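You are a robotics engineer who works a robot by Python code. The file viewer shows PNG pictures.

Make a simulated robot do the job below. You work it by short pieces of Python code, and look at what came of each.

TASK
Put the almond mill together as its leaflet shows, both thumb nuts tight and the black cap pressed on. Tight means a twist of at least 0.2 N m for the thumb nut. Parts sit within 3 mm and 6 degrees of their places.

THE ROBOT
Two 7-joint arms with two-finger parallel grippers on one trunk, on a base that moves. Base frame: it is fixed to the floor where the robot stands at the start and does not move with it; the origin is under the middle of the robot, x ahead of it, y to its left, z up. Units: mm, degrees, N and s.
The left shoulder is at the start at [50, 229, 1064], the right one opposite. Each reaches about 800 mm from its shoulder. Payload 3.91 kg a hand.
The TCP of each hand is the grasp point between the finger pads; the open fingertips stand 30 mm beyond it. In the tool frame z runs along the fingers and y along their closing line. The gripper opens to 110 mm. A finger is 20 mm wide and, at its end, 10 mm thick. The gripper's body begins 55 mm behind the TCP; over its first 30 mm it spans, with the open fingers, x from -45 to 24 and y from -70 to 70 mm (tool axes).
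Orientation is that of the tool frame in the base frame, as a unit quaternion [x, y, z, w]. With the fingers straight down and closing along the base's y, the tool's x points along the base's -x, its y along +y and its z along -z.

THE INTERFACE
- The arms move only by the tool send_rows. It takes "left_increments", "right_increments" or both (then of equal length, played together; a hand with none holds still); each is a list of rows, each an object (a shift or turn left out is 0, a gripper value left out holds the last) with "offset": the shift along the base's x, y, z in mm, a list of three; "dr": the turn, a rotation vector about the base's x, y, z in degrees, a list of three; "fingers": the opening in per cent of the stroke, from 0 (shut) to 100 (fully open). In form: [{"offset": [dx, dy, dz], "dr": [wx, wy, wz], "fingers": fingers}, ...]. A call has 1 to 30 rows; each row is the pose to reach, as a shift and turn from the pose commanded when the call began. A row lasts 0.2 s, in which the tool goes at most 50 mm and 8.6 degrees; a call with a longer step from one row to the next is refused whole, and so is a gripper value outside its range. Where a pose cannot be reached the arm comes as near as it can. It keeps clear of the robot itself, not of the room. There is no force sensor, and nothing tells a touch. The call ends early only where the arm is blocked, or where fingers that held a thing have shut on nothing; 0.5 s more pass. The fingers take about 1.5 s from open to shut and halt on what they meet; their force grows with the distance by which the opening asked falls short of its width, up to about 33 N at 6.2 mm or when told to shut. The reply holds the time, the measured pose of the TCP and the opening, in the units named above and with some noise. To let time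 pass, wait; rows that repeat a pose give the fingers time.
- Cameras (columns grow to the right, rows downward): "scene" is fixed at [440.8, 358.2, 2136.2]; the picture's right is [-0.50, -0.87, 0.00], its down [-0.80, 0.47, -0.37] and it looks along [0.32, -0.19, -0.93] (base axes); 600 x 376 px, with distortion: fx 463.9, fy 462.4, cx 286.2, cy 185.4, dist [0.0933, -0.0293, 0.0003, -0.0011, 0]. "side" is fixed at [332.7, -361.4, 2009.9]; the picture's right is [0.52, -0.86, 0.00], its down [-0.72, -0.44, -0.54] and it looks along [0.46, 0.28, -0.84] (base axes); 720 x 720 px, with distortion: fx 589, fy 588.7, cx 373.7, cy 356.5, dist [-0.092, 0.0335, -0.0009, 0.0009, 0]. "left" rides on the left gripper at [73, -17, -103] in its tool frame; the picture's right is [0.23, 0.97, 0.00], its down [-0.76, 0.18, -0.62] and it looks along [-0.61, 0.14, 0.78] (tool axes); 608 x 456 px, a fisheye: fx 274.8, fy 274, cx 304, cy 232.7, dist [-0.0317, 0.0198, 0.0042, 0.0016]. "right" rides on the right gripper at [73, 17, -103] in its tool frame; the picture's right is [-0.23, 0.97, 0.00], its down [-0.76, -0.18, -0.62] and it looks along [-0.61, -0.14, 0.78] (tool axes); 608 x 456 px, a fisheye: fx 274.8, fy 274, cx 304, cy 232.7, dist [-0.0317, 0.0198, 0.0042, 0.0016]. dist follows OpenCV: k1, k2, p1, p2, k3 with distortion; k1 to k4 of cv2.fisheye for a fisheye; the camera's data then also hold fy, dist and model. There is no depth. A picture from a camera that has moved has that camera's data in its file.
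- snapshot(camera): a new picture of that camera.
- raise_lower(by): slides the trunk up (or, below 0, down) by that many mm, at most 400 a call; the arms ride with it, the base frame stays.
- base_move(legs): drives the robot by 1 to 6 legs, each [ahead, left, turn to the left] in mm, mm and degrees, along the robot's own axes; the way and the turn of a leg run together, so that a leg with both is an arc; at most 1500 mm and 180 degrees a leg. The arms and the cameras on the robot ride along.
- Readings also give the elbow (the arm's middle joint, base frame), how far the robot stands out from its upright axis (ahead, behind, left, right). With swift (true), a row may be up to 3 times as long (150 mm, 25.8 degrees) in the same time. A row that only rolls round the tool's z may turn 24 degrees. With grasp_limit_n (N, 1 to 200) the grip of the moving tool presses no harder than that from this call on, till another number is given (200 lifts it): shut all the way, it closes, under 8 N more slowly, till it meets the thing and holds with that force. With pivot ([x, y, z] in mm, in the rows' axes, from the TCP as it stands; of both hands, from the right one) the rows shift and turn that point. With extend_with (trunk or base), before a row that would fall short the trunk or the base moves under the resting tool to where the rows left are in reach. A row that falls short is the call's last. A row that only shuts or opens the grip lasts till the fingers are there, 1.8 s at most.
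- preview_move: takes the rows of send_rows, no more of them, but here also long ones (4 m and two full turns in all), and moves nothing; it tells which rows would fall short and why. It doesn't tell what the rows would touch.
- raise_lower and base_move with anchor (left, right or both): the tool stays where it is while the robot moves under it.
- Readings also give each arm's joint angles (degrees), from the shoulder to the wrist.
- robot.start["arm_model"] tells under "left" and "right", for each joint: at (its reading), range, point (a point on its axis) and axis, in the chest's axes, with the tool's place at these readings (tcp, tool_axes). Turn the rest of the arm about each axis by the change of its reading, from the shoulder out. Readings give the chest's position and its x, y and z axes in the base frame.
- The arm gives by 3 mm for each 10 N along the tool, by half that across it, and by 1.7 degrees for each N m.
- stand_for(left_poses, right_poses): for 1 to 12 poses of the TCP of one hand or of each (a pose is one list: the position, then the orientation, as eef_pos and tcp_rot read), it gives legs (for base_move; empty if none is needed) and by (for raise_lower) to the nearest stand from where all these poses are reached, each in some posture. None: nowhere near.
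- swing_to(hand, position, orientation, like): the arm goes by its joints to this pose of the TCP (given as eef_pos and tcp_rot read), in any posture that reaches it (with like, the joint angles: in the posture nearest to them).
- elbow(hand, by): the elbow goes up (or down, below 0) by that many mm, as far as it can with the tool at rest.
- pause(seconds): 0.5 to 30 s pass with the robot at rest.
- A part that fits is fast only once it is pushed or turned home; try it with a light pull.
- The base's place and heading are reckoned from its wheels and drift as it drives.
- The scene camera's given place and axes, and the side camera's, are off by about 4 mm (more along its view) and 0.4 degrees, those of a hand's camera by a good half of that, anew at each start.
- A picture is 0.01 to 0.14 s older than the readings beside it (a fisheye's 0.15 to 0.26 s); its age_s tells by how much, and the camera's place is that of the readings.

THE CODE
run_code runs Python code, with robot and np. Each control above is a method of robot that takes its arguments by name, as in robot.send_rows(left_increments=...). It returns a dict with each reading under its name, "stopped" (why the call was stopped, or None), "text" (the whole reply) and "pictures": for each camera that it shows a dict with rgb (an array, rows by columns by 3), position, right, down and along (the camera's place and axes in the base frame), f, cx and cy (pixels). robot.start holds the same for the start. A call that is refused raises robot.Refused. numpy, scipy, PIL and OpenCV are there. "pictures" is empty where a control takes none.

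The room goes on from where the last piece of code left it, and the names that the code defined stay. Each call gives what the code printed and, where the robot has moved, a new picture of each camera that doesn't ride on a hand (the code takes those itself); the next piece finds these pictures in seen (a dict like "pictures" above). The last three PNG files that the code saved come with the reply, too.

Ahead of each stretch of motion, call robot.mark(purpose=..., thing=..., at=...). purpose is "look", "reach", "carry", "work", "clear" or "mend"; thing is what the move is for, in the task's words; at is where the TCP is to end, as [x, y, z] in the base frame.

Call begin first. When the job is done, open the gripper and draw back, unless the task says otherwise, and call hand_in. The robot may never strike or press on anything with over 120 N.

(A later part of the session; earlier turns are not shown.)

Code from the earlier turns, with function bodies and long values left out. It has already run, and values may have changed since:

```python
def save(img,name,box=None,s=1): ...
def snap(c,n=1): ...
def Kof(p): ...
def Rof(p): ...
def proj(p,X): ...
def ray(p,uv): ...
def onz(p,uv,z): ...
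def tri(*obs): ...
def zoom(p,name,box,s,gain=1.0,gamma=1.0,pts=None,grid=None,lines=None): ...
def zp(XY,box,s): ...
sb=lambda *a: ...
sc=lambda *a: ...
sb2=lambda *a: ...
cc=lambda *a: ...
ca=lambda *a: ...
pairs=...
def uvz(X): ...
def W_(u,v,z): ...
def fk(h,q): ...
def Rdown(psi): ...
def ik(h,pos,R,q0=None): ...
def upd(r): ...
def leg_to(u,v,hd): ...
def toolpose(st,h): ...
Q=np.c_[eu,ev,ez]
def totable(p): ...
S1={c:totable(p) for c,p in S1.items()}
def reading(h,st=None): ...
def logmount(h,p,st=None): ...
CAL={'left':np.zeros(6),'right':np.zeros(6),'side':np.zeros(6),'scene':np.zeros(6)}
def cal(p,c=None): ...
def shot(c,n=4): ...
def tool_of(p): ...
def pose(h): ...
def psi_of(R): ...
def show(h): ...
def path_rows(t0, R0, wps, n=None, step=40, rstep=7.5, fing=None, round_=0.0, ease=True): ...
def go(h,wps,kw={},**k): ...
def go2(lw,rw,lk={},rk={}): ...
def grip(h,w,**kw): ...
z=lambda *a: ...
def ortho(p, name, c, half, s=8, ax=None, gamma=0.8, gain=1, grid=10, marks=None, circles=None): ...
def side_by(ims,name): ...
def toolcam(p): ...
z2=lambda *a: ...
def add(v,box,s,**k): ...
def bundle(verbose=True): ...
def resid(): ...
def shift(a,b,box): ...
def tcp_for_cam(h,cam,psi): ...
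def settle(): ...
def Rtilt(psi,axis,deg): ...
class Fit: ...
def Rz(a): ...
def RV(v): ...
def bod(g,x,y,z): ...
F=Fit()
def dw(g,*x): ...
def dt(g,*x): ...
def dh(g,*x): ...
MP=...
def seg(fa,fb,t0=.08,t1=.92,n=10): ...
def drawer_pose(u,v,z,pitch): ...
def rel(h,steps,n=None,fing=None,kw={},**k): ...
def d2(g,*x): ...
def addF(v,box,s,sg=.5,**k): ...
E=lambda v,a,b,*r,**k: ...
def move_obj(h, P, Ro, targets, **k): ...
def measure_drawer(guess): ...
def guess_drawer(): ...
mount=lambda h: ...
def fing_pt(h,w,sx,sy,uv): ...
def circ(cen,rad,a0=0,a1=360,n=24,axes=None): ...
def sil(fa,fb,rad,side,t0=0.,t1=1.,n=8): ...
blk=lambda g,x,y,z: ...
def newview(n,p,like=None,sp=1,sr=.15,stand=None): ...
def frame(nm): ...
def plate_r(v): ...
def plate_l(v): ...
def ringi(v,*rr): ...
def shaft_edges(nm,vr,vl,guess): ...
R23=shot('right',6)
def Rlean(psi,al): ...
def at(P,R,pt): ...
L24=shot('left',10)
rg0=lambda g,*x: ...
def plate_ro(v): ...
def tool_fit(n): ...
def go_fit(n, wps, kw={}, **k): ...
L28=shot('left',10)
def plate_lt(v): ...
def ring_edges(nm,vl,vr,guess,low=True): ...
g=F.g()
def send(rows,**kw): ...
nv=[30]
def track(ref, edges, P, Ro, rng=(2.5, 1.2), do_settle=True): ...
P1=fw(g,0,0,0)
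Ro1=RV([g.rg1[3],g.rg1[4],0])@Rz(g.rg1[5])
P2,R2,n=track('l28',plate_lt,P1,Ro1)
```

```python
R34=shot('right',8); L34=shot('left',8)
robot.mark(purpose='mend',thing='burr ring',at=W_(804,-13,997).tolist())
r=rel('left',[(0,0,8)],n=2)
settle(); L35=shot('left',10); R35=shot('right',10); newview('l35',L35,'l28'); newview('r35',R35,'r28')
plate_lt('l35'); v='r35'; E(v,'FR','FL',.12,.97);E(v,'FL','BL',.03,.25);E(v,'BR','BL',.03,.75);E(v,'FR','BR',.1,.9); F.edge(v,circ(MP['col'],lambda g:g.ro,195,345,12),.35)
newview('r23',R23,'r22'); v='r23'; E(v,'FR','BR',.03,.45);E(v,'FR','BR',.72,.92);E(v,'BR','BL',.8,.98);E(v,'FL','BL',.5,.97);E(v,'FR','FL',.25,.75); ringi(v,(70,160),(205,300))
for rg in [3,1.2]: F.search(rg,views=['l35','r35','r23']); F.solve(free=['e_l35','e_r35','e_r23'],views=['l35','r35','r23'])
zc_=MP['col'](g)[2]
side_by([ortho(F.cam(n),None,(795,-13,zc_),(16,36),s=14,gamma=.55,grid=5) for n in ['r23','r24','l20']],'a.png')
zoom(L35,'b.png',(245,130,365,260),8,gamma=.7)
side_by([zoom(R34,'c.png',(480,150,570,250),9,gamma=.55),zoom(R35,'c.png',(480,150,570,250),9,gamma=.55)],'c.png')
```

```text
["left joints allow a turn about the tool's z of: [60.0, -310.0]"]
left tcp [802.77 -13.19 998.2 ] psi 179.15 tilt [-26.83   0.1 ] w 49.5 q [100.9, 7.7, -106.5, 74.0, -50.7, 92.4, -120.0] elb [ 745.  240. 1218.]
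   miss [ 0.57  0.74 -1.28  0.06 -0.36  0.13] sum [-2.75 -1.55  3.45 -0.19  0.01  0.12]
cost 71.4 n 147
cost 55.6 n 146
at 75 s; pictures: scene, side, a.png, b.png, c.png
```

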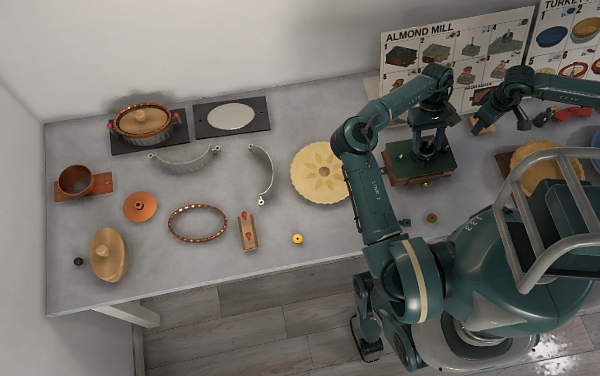

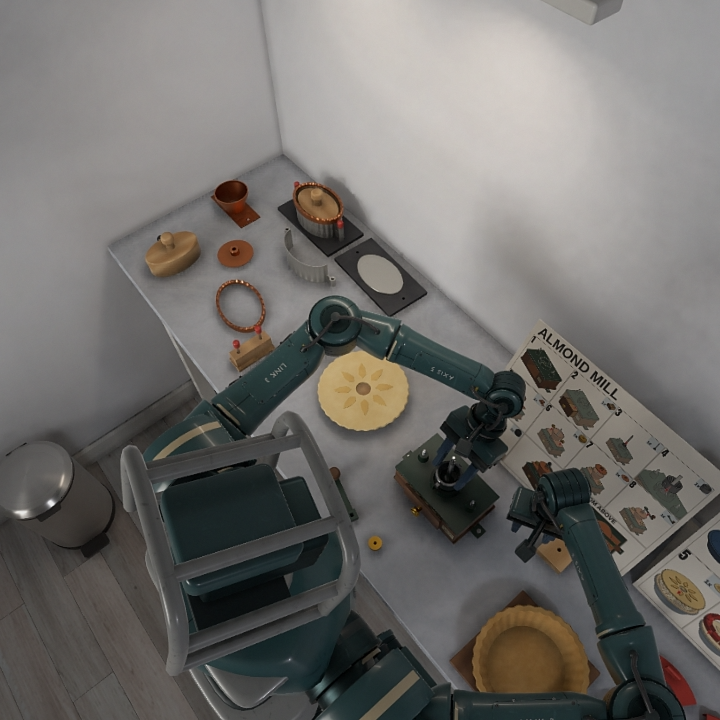

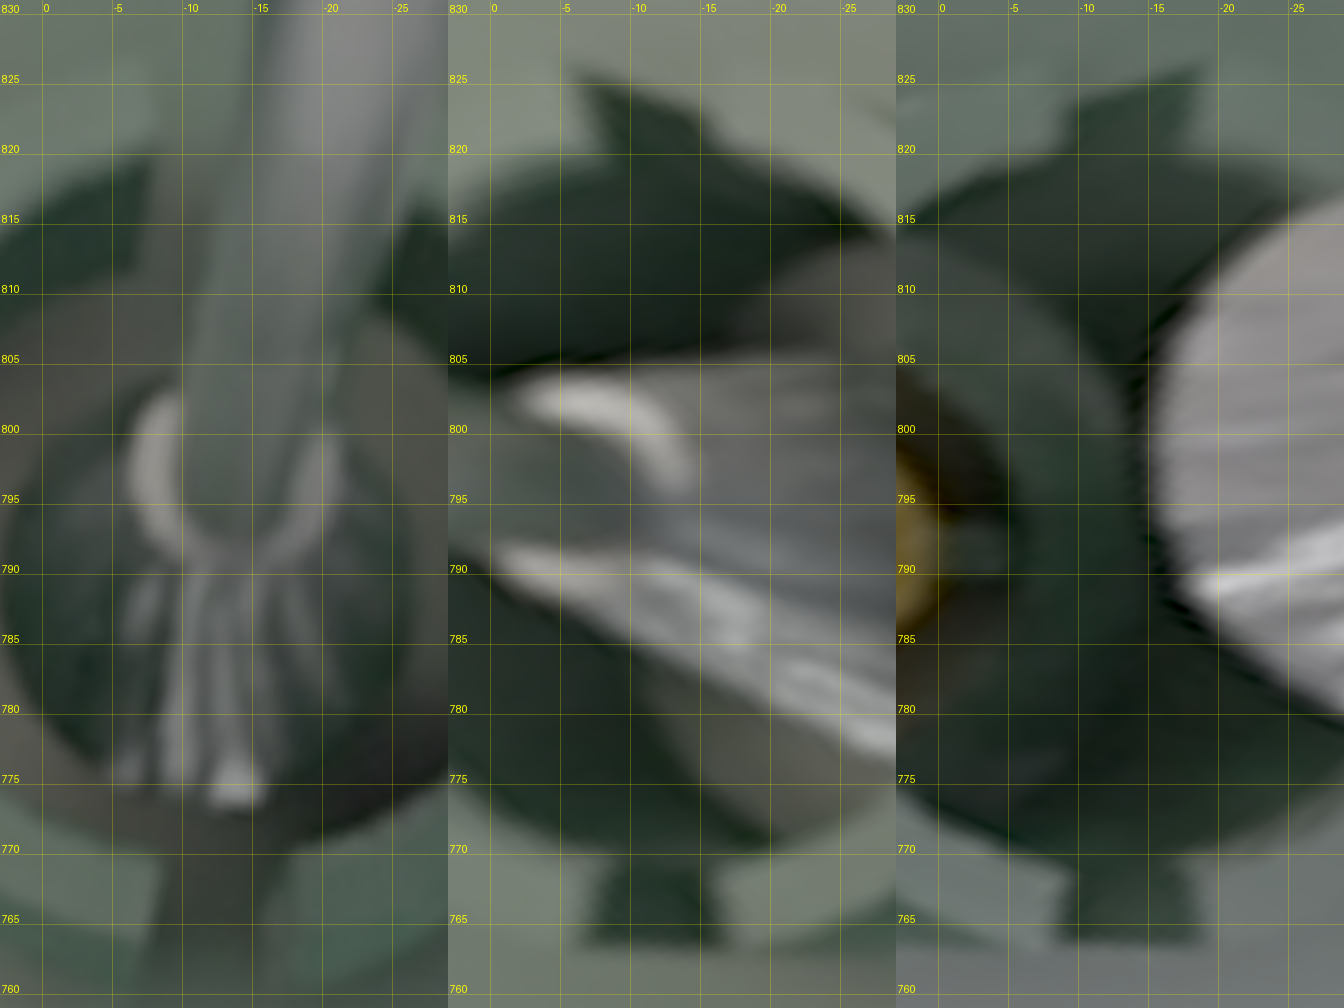

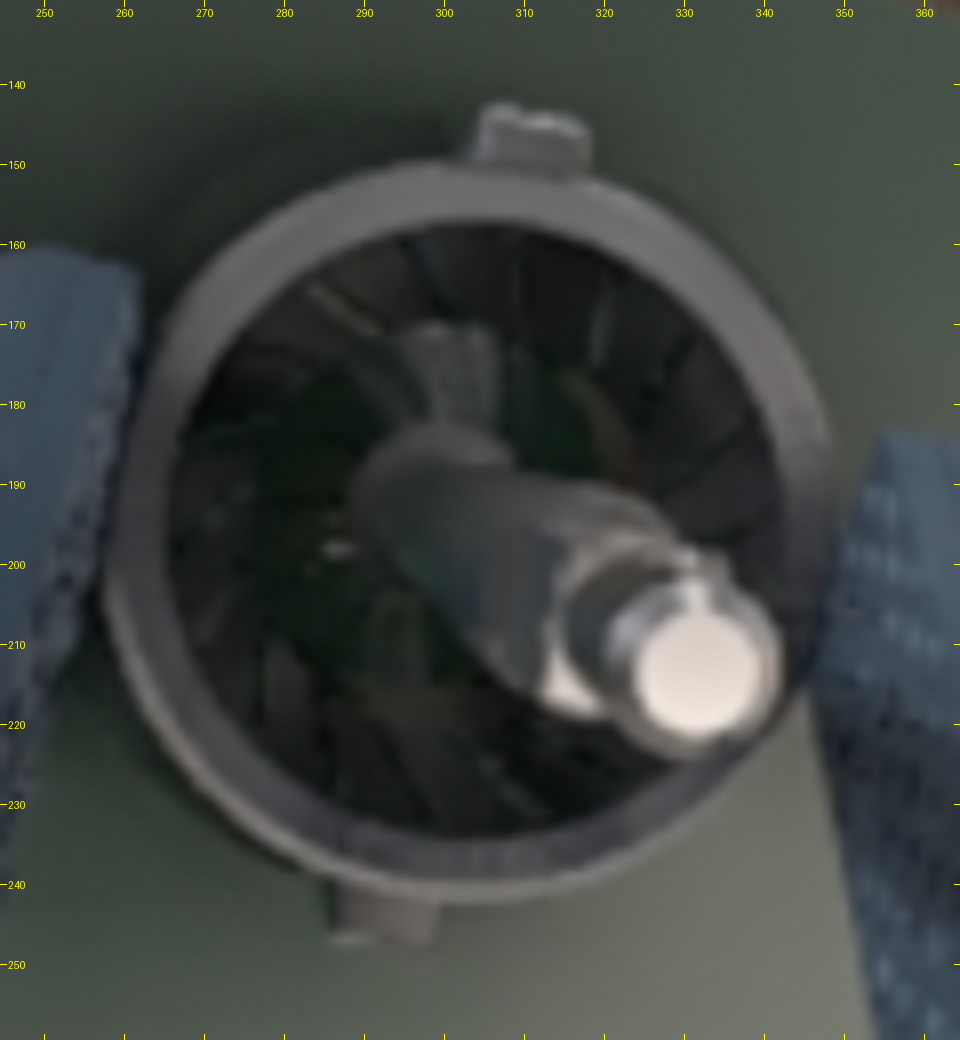

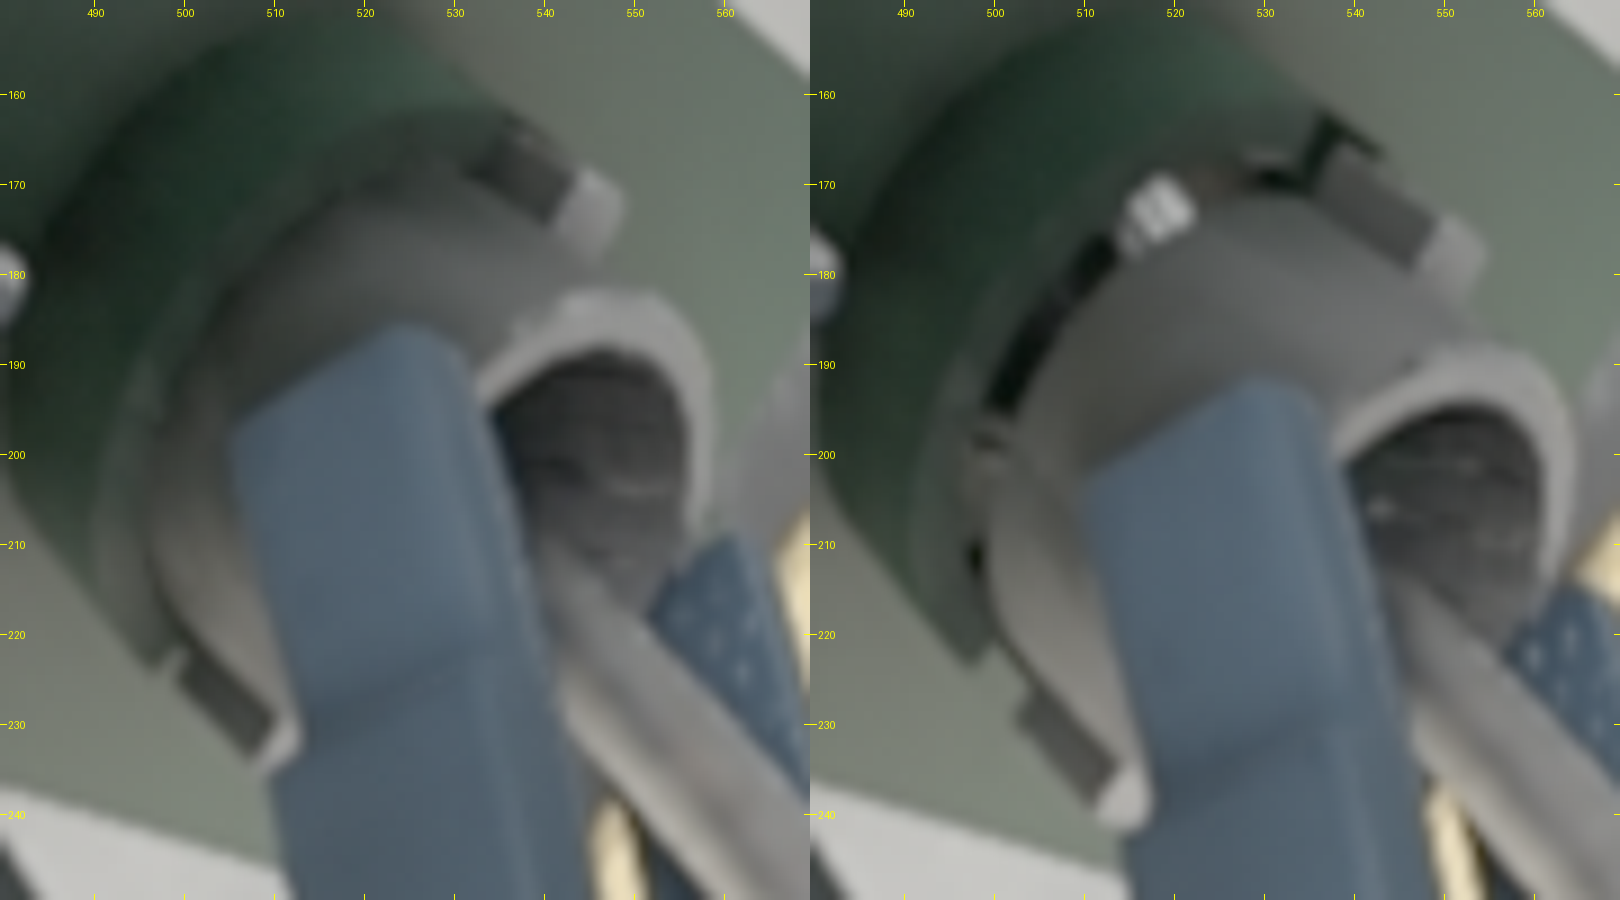

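```python
newview('r34',R34,'r28'); newview('l34b',L34,'l28',sp=2)
v='r34'; E(v,'FR','FL',.12,.97);E(v,'FL','BL',.03,.25);E(v,'BR','BL',.03,.75); F.edge(v,circ(MP['col'],lambda g:g.ro,195,345,12),.35); plate_lt('l34b'); F.sg['e_r34']*=2
F.edges=[e for e in F.edges if e['view']!='l34']
for rg in [5,2]: F.search(rg,views=['l34b','r34']); F.solve(free=['e_l34b','e_r34'],views=['l34b','r34'])
F.par(zl=(1,2))
FW={'rg1':frame('rg1')[0]}
for nm,vl,vr,pit in [('rg2','l34b','r34',-2.5),('rg3','l35','r35',-2)]:
    a,b=F.cam('l28'),F.cam(vl); P_=b['position']+Rof(b).T@Rof(a)@(P1-a['position'])
    FW[nm]=ring_edges(nm,vl,vr,[P_[0]+1,P_[1],P_[2],0,pit,0.2],low=(nm=='rg3')); F.sg[nm][4]=3; F.sg[nm][3]=1
def lugpts(v,nm,box,s,x0,**k):
    D={'rb':lambda g:(g.Ll,-g.Wl,g.zl),'rt':lambda g:(g.Ll,-g.Wl,g.Hl),'fb':lambda g:(-g.Ll,-g.Wl,g.zl),'ft':lambda g:(-g.Ll,-g.Wl,g.Hl),'fl':lambda g:(-g.Ll,g.Wl,g.Hl)}
    for n,xy in k.items(): F.pt(v,lambda g,n=n:FW[nm](g,*D[n](g)),zp((xy[0]-x0,xy[1]),box,s),.5,'lug'+n)
lugpts('r34','rg2',(480,150),9,0,rb=(174,682),rt=(252,760),ft=(582,166),fl=(627,202))
lugpts('r35','rg3',(480,150),9,810,rb=(1013,722),rt=(1095,806),fb=(1343,137),ft=(1446,212),fl=(1491,249))
lugpts('r28','rg1',(380,70),4.5,0,rb=(552,717),rt=(587,760),fb=(720,440),ft=(768,476),fl=(792,496))
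F.solve()
for rg in [2,1.2]: F.search(rg,views=['l34b','r34','l35','r35']); F.solve()
F.rep('body rg1 rg2 rg3 Rr Hr Wl Ll Hl zl ri hc e_l34b e_r34 e_l35 e_r35'); g=F.g()
for nm in FW: print(nm,FW[nm](g,0,0,0)-MP['col'](g),'rear',FW[nm](g,25,0,0)-MP['col'](g),'front',FW[nm](g,-25,0,0)-MP['col'](g))
side_by([F.draw('r34','c.png',(480,150,570,250),9,gamma=.55),F.draw('r35','c.png',(480,150,570,250),9,gamma=.55)],'c.png')
F.draw('l35','b.png',(245,130,365,260),7,gamma=.7)
```

```text
cost 117.0 n 89
cost 57.8 n 89
cost 770.4 n 2482
cost 931.6 n 2594
cost 786.8 n 2575
  body [794.89 -12.92 861.61   0.23] +- [0.32 0.3  0.61 0.06]
  rg1 [796.54 -10.17 946.29   0.5    0.12   1.38] +- [0.35 0.37 0.58 0.36 0.31 0.18]
  rg2 [795.25 -12.75 941.76   0.43  -4.11  -0.05] +- [0.38 0.4  0.61 0.48 0.46 0.18]
  rg3 [795.5  -13.56 948.36   0.29  -2.74   0.25] +- [0.37 0.41 0.59 0.57 0.4  0.26]
  Rr [24.89] +- [0.06]
  Hr [27.32] +- [0.2]
  Wl [3.86] +- [0.05]
  Ll [30.61] +- [0.13]
  Hl [14.39] +- [0.24]
  zl [0.96] +- [0.31]
  ri [25.96] +- [0.05]
  hc [17.61] +- [0.12]
  e_l34b [ 0.33  0.54  1.88  0.1  -0.03 -0.01] +- [0.56 0.5  0.31 0.12 0.12 0.08]
  e_r34 [-1.1   0.85  0.39  0.09  0.08 -0.06] +- [0.55 0.71 0.6  0.17 0.13 0.1 ]
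  e_l35 [ 0.07  0.17  1.9  -0.22  0.06  0.02] +- [0.52 0.46 0.32 0.12 0.12 0.11]
  e_r35 [-0.08  0.75  0.2   0.23  0.02 -0.09] +- [0.38 0.5  0.49 0.11 0.1  0.08]
rg1 [1.65 2.75 2.52] rear [26.64  3.35  2.48] front [-23.35   2.15   2.57]
rg2 [ 0.36  0.17 -2.01] rear [25.29  0.14 -0.21] front [-24.58   0.2   -3.8 ]
rg3 [ 0.61 -0.64  4.59] rear [25.58 -0.54  5.79] front [-24.37  -0.74   3.4 ]
at 75 s; pictures: c.png, b.png
```

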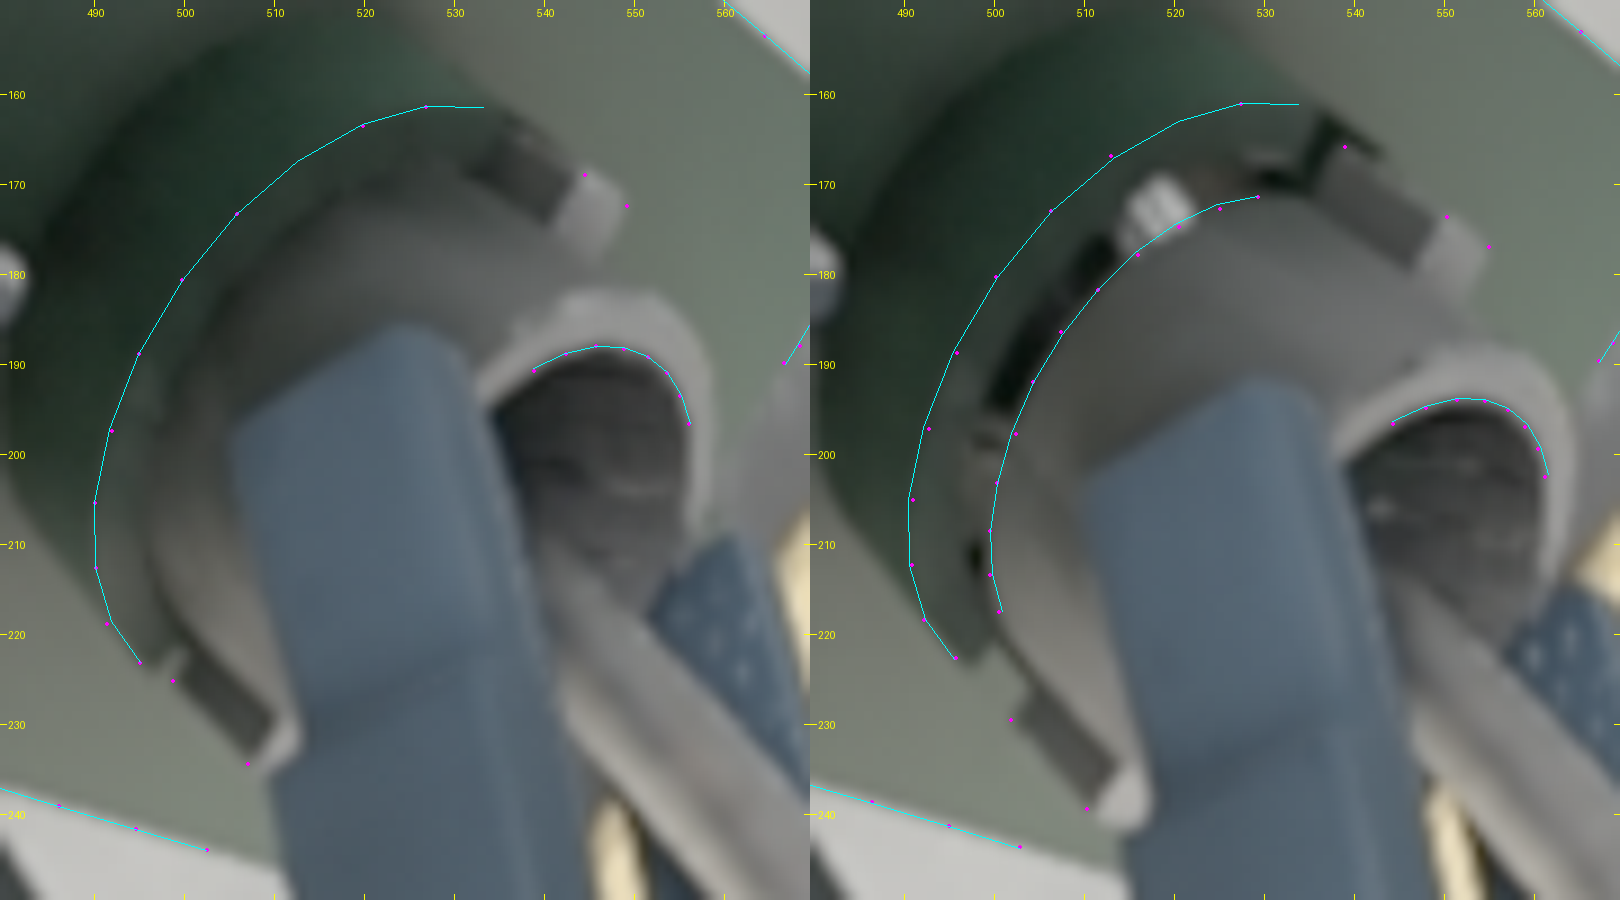

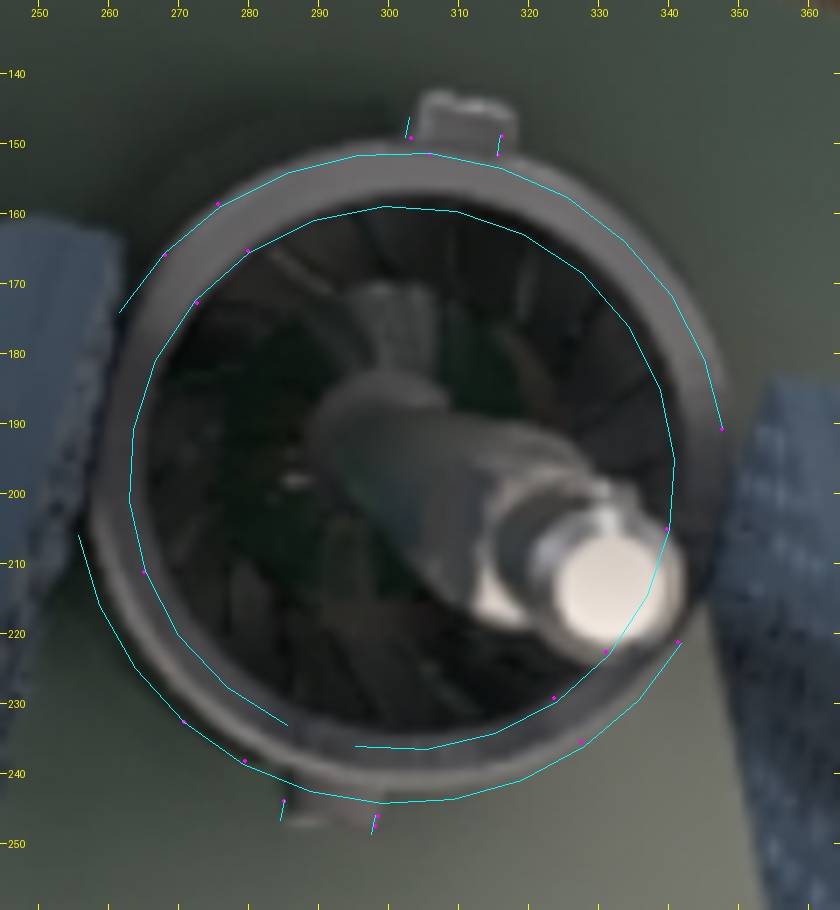

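```python
F.v['rg3'][:2]+=[-.8,1.2]
for rg in [2.5,1.5,1.2]: F.search(rg,views=['l34b','r34','l35','r35']); F.solve(free=['rg2','rg3','e_l34b','e_r34','e_l35','e_r35','zl'],views=['l34b','r34','l35','r35','r28'])
F.rep('rg2 rg3 zl e_l34b e_r34 e_l35 e_r35'); g=F.g()
for nm in FW: print(nm,FW[nm](g,0,0,0)-MP['col'](g),'rear',FW[nm](g,25,0,0)-MP['col'](g),'front',FW[nm](g,-25,0,0)-MP['col'](g))
side_by([F.draw('l34b','b.png',(160,85,430,290),3.2,gamma=.7),F.draw('l35','b.png',(160,85,430,290),3.2,gamma=.7)],'b.png')
side_by([ortho(F.cam(n),None,(795,-13,zc_),(16,36),s=14,gamma=.55,grid=5) for n in ['r24','r34']]+[ortho(F.cam(n),None,(795,-13,zc_+14),(16,36),s=14,gamma=.55,grid=5) for n in ['l33','l34b']],'a.png')
```

```text
cost 312.7 n 416
cost 140.6 n 406
cost 112.7 n 412
  rg2 [795.24 -12.75 941.74   0.4   -4.14  -0.06] +- [0.2  0.24 0.22 0.45 0.44 0.18]
  rg3 [795.91 -13.09 948.    -0.2   -2.82  -0.09] +- [0.17 0.25 0.19 0.46 0.37 0.21]
  zl [0.99] +- [0.27]
  e_l34b [ 0.33  0.59  2.    0.06 -0.03 -0.01] +- [0.49 0.42 0.18 0.12 0.12 0.07]
  e_r34 [-1.11  0.79  0.4   0.11  0.08 -0.06] +- [0.46 0.65 0.52 0.16 0.12 0.09]
  e_l35 [-0.49  0.85  1.94  0.1   0.02  0.  ] +- [0.43 0.37 0.16 0.11 0.1  0.07]
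  e_r35 [-0.07  1.25  0.27  0.1   0.04 -0.1 ] +- [0.27 0.44 0.41 0.11 0.09 0.07]
rg1 [1.65 2.75 2.52] rear [26.64  3.35  2.48] front [-23.35   2.15   2.57]
rg2 [ 0.34  0.16 -2.04] rear [25.28  0.13 -0.23] front [-24.59   0.2   -3.84]
rg3 [ 1.01 -0.17  4.23] rear [25.98 -0.21  5.46] front [-23.96  -0.13   2.99]
at 75 s; pictures: b.png, a.png
```

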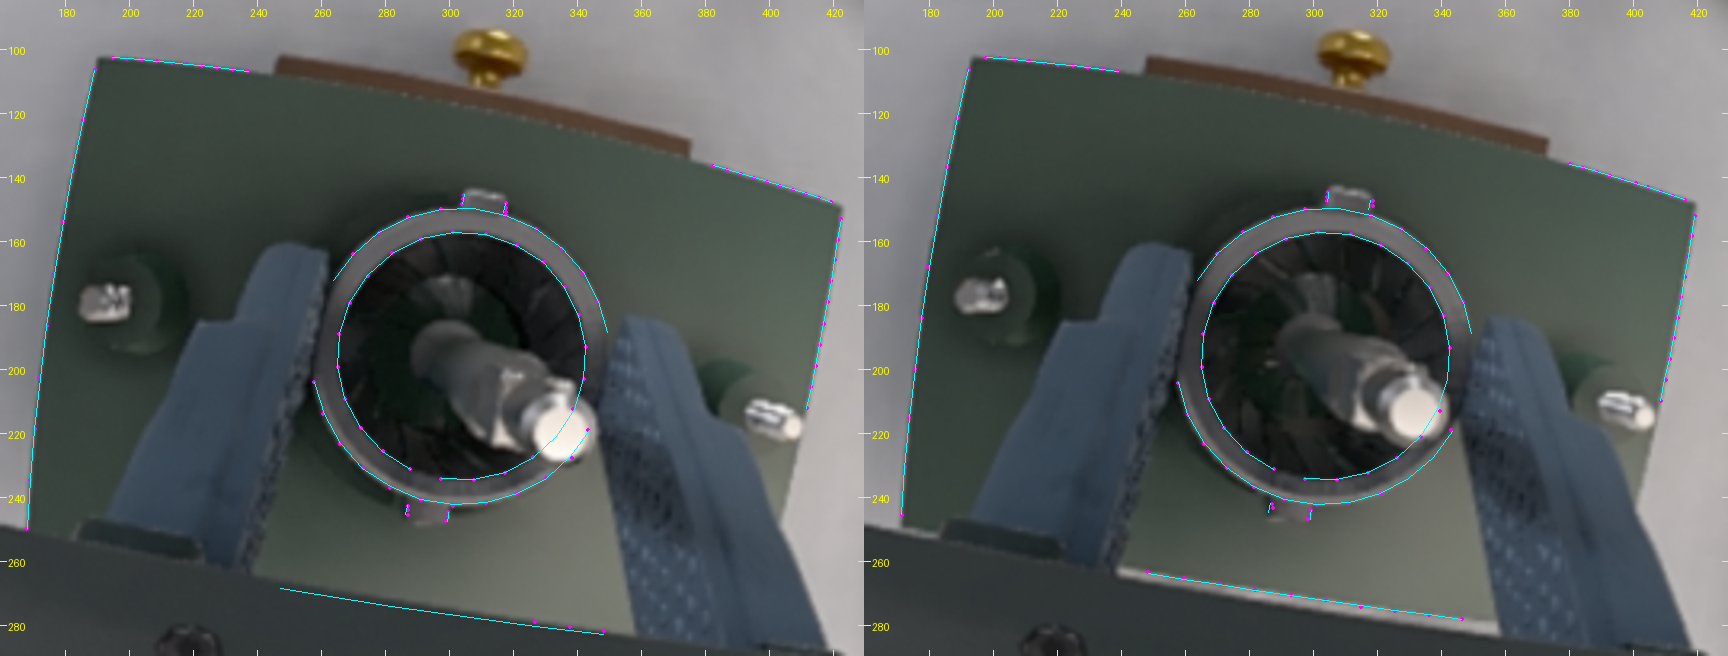

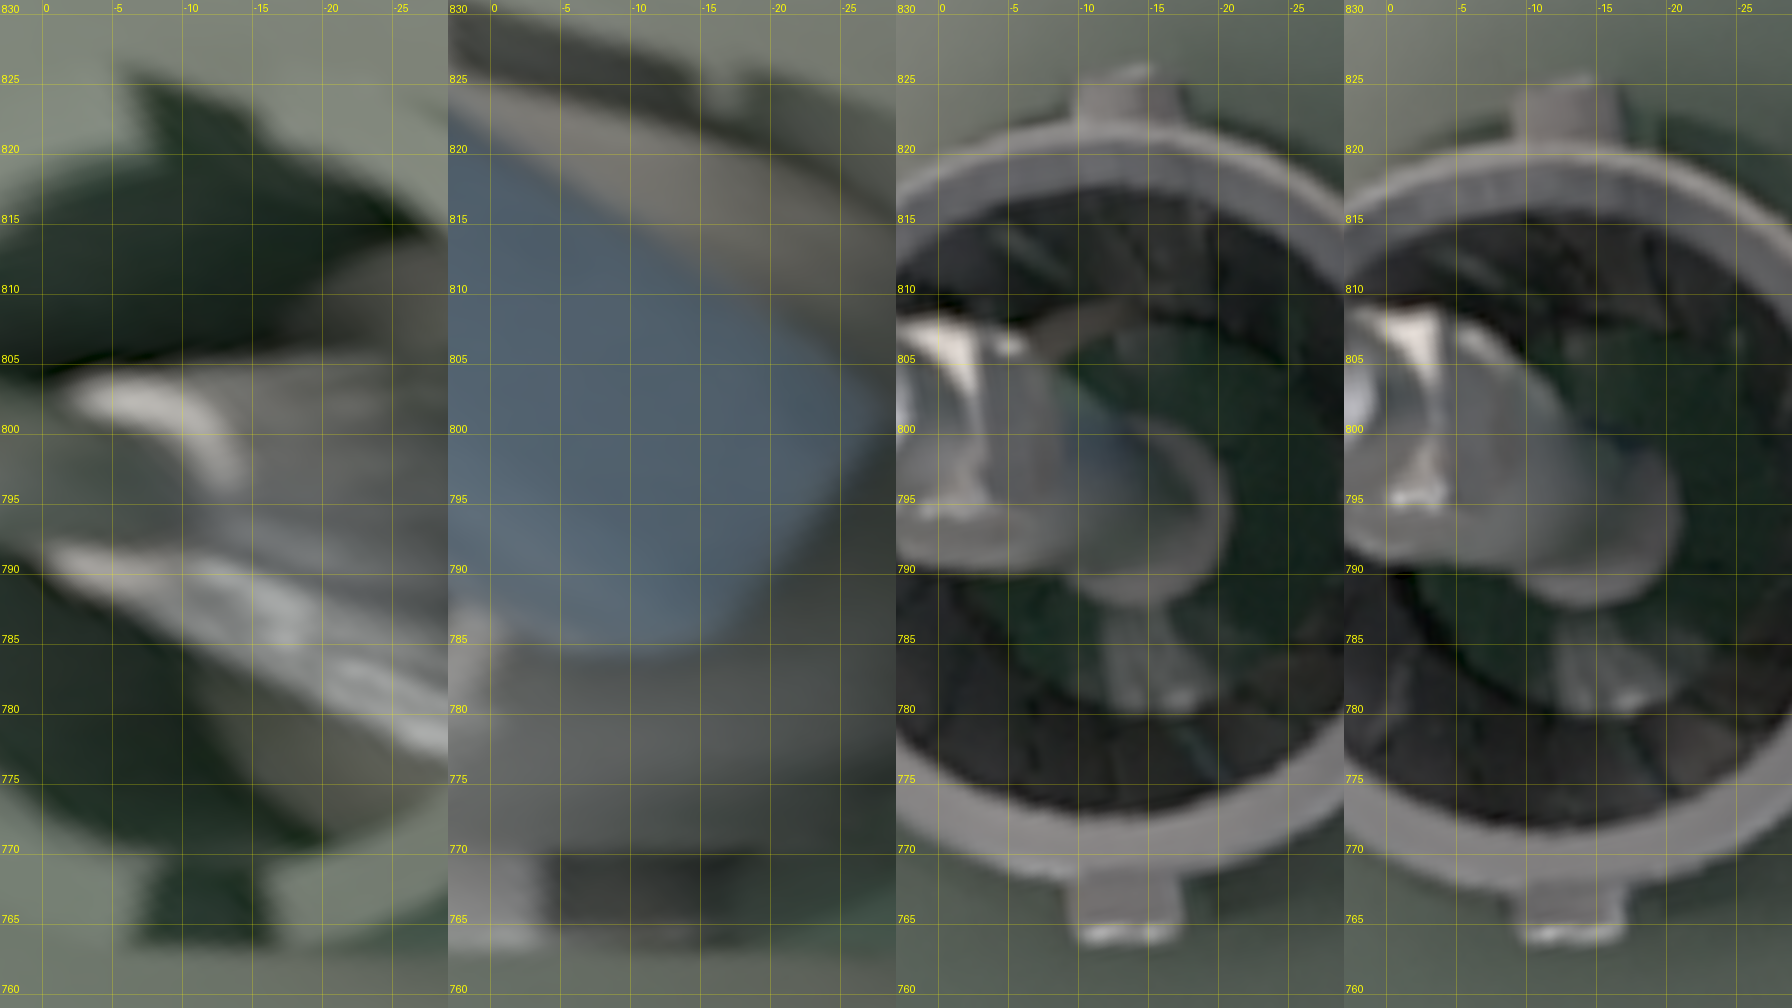

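```python
robot.mark(purpose='carry',thing='burr ring',at=W_(803,-13,979).tolist())
def plate_lt(v): E(v,'FR','FL',.02,.2);E(v,'FR','FL',.8,.98);E(v,'FR','BR',.03,.92);E(v,'FL','BL',.03,.45)
P1=FW['rg3'](g,0,0,0); Ro1=RV([g.rg3[3],g.rg3[4],0])@Rz(g.rg3[5])
def raw(h,steps,fing=None,**kw):
    rows=[]
    for s in steps:
        row={'offset':(Q@np.array(s[:3],float)).tolist()}
        if len(s)>3: row['dr']=(Q@np.array(s[3:6],float)).tolist()
        if fing is not None: row['fingers']=fing/1.1
        rows.append(row)
    return send({h:rows},**kw)
r=raw('left',[(-.3,.15,-2),(-.6,.15,-3.6),(-1.2,.15,-4.6),(-1.5,.15,-6),(-1.5,.15,-7.5)])
P2,R2,n=track('l35',plate_lt,P1,Ro1,rng=(4,2,1.2)); print(P2-MP['col'](g)); print('slip',shift(L35,F.views[n][0],(296,138,326,160)))
zoom(shot('right',6),'a.png',(470,130,600,260),7,gamma=.6)
```

```text
["left joints allow a turn about the tool's z of: [60.0, -310.0]"]
left tcp [802.94 -12.47 988.65] psi 179.19 tilt [-26.72   0.14] w 49.5 q [100.2, 7.8, -106.8, 74.5, -51.3, 91.6, -119.9] elb [ 744.  242. 1213.]
   miss [ 1.7   0.5  -1.65  0.07 -0.12  0.  ] sum [-1.05 -1.05  1.8  -0.12 -0.11  0.12]
cost 268.9 n 139
cost 127.8 n 130
cost 53.6 n 115
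l35 part at [795.91 -13.09 948.  ] rot [-0.2  -2.82 -0.09] e [ 0.44  0.02  0.51 -0.17  0.24  0.04]
[ 1.01 -0.17  4.23]
slip [0.19 0.03]
at 77 s; pictures: scene, side, a.png
```

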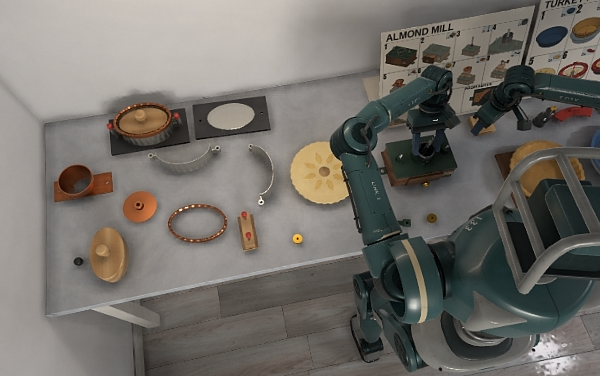

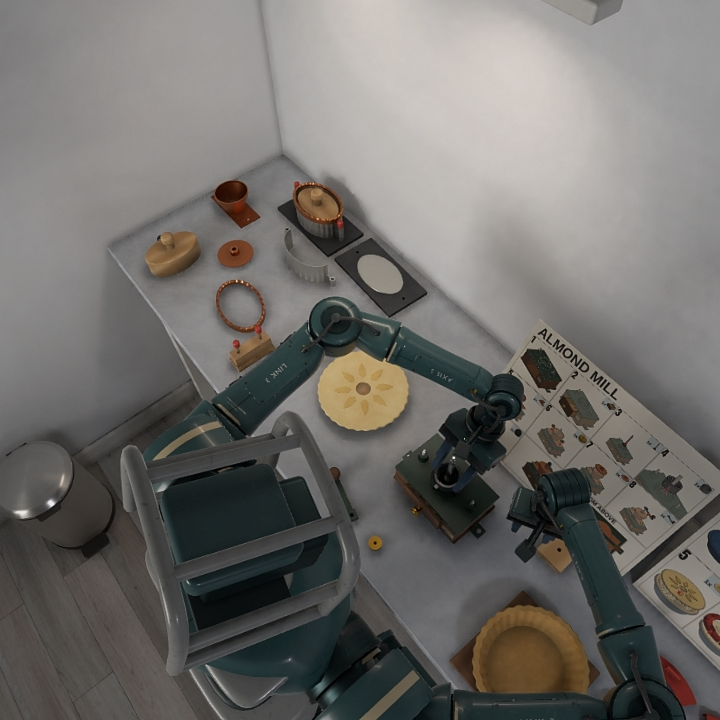

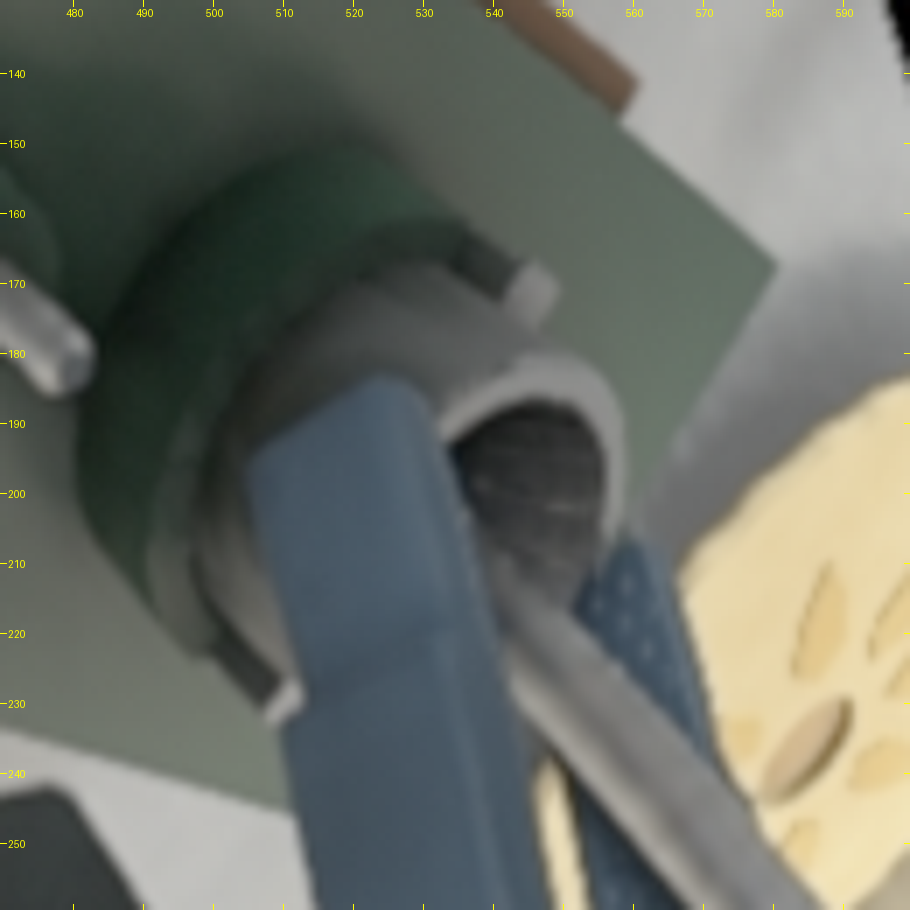

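```python
def dropview(n):
    F.edges=[e for e in F.edges if e['view']!=n]; F.pts=[p for p in F.pts if p[0]!=n]; F.views.pop(n)
    for D in(F.v,F.mu,F.sg): D.pop('e_'+n,None)
nv[0]=100; dropview('l35'); dropview('l34')
Pn=np.array([795.2,-12.9,938.6])
r=move_obj('left',Pn,np.eye(3),[(Pn+[0,0,-3],RV([0,1.5,0])),(Pn+[0,0,-9.3],RV([0,2.3,0]))],n=5)
R36=shot('right',4)
robot.mark(purpose='clear',thing='burr ring',at=W_(800,60,1130).tolist())
r=grip('left',68)
R37=shot('right',8); L37=shot('left',8)
side_by([zoom(R36,'a.png',(470,130,600,260),6,gamma=.6),zoom(R37,'a.png',(470,130,600,260),6,gamma=.6)],'a.png')
zoom(L37,'b.png',(160,85,430,290),4,gamma=.7)
```

```text
["left joints allow a turn about the tool's z of: [50.0, -310.0]"]
left tcp [803.47 -12.6  977.81] psi 179.14 tilt [-28.7    0.14] w 49.5 q [98.2, 6.9, -107.0, 71.8, -50.8, 92.8, -121.4] elb [ 744.  235. 1199.]
   miss [-1.5  -0.13 -1.2  -0.01 -0.03 -0.02] sum [-2.55 -1.18  0.6  -0.13 -0.13  0.1 ]
["left joints allow a turn about the tool's z of: [50.0, -310.0]"]
left tcp [803.15 -12.73 977.91] psi 179.13 tilt [-28.68   0.15] w 68.3 q [98.2, 6.9, -107.0, 71.8, -50.9, 92.8, -121.4] elb [ 744.  235. 1199.]
   miss [-0.32 -0.12  0.11  0.   -0.02 -0.02] sum [-2.87 -1.3   0.71 -0.13 -0.16  0.08]
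at 79 s; pictures: scene, side, a.png, b.png
```

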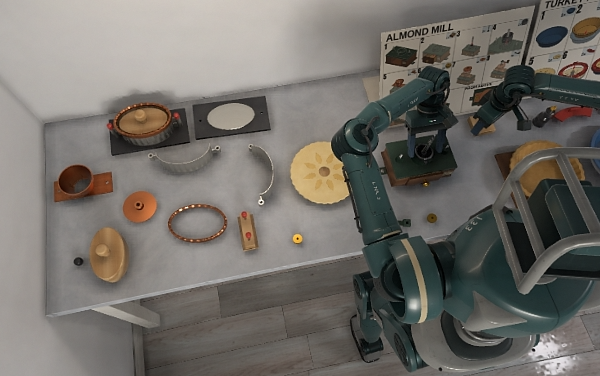

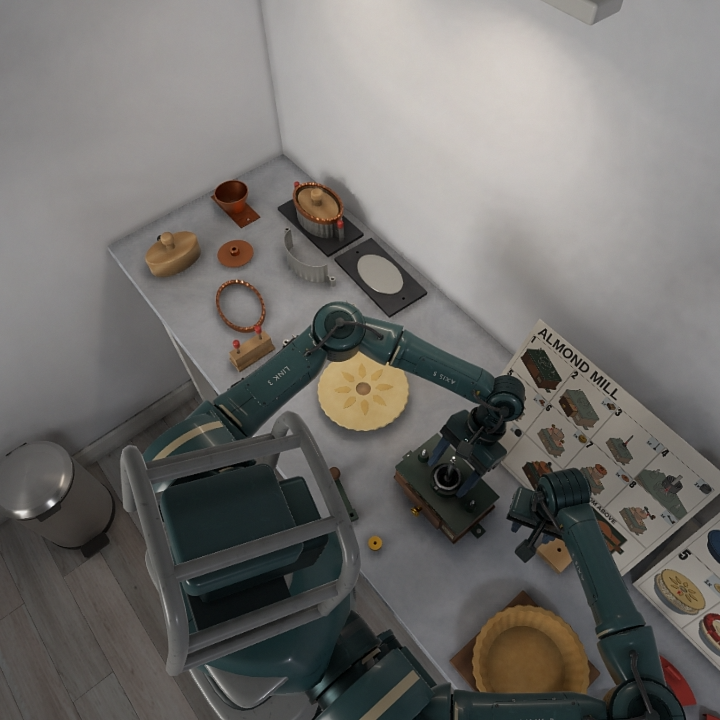

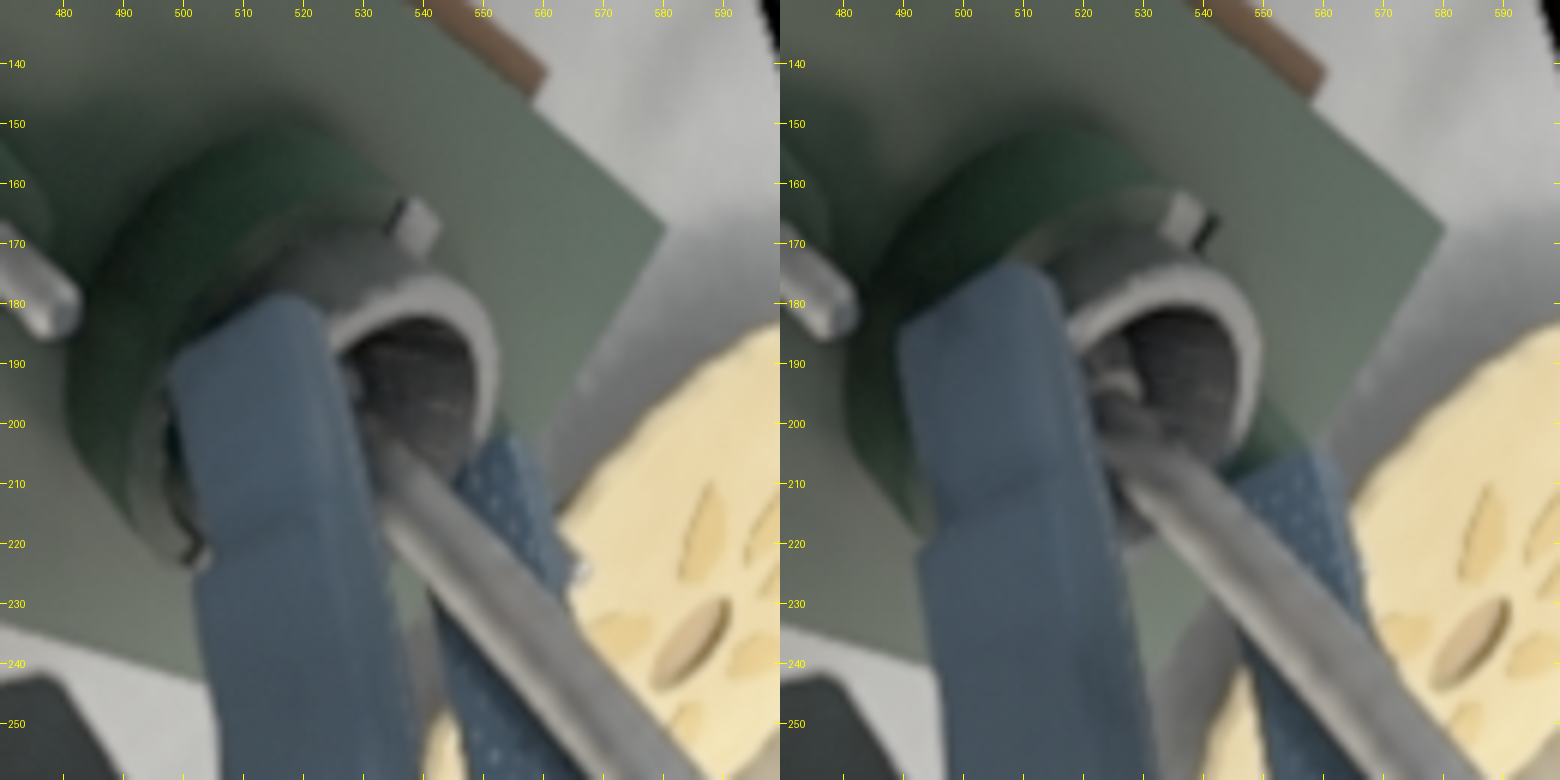

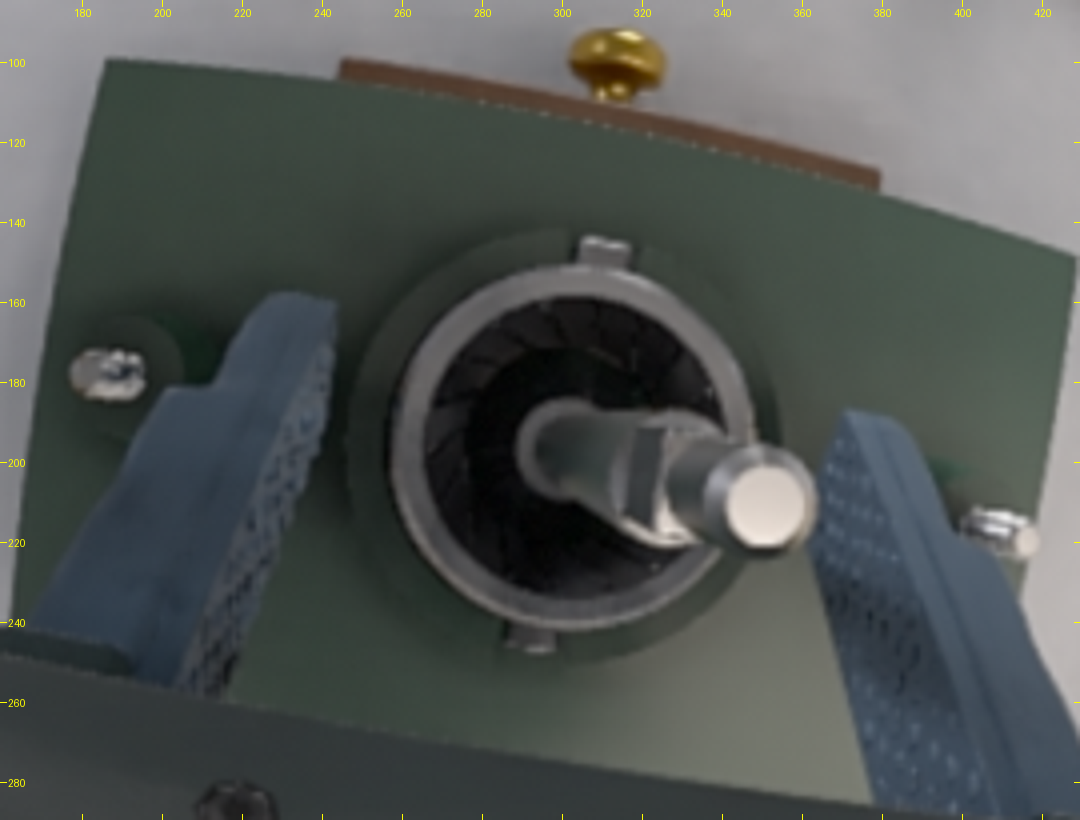

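```python
newview('l37',L37,'l28'); newview('r37',R37,'r28'); plate_lt('l37'); v='r37'; E(v,'FR','FL',.12,.97);E(v,'FL','BL',.03,.25);E(v,'BR','BL',.03,.6)
for rg in [3,1.2]: F.search(rg,views=['l37','r37']); F.solve(free=['e_l37','e_r37'],views=['l37','r37'])
FW['rg4']=ring_edges('rg4','l37','r37',[794.9,-12.9,926.2,0,0,.2],low=False)
for rg in [2.5,1.2]: F.search(rg,views=['l37','r37']); F.solve(free=['rg4','e_l37','e_r37'],views=['l37','r37'])
F.rep('rg4'); print(MP['col0'](F.g()))
for h in CAL: CAL[h]=F.v['c_'+h].copy()
cs,ci,cl=F.cam('sc'),F.cam('si'),F.cam('l1')
for k in ['hhole','hc1','hc2','htop','lidhole','cap','woodknob','tblFL','tblBL']: print(k,*tri((cs,np.array(pairs[k][0])),(ci,np.array(pairs[k][1]))))
print('plate',[onz(cs,ca(*a),864) for a in [(501,224),(511,362),(100,433),(97,293),(470,298),(135,357)]])
print('wall',[onz(cs,a,862) for a in [(45.5,200),(46,260)]],'cap',onz(cs,ca(269,850),876))
print('bin',[onz(ci,zp(a,(0,400),3),0).round(0) for a in [(345,320),(328,422),(262,472),(210,445),(300,250)]])
side_by([ortho(cs,None,(790,880,864),(190,230),s=2.2,grid=50),ortho(cl,None,(790,880,864),(190,230),s=2.2,grid=50)],'a.png')
zoom(S1['left'],'b.png',(515,125,590,220),10)
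zoom(L24,'c.png',(0,0,608,456),2,gamma=.7)
```

```text
cost 6.7 n 69
cost 8.9 n 69
cost 39.8 n 133
cost 37.7 n 134
  rg4 [794.23 -12.83 927.38  -0.06   0.04   0.04] +- [0.23 0.22 0.25 0.38 0.46 0.21]
[794.89 -12.92 926.16]
hhole [911.73 887.49 862.63] [array([-0.1, -0.2]), array([-0.1,  0.2])]
hc1 [942.48 873.09 862.7 ] [array([0., 0.]), array([ 0., -0.])]
hc2 [880.38 873.35 860.9 ] [array([-0. , -0.1]), array([-0.1,  0.1])]
htop [909.59 951.52 919.92] [array([-0. , -0.1]), array([-0.1,  0.1])]
lidhole [816.6  800.3  884.85] [array([0., 0.]), array([ 0., -0.])]
cap [687.13 966.29 879.25] [array([-0., -0.]), array([-0.,  0.])]
woodknob [684.99 879.95 954.97] [array([-0., -0.]), array([-0.,  0.])]
tblFL [ 567.48 1053.09  858.06] [array([-0.1, -0.6]), array([-0.4,  0.4])]
tblBL [1152.2  1062.85  847.9 ] [array([0.2, 0.6]), array([ 0.4, -0.5])]
plate [array([941.93, 872.71, 864.  ]), array([878.54, 872.31, 864.  ]), array([ 878.4 , 1032.59,  864.  ]), array([ 941.05, 1032.98,  864.  ]), array([910.47, 886.92, 864.  ]), array([ 909.4 , 1018.72,  864.  ])]
wall [array([ 887.85, 1055.54,  862.  ]), array([ 711.8 , 1054.41,  862.  ])] cap [688.   967.52 876.  ]
bin [array([131., 846.,   0.]), array([ 59., 749.,   0.]), array([-28., 745.,   0.]), array([-63., 811.,   0.]), array([128., 960.,   0.])]
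at 79 s; pictures: a.png, b.png, c.png
```

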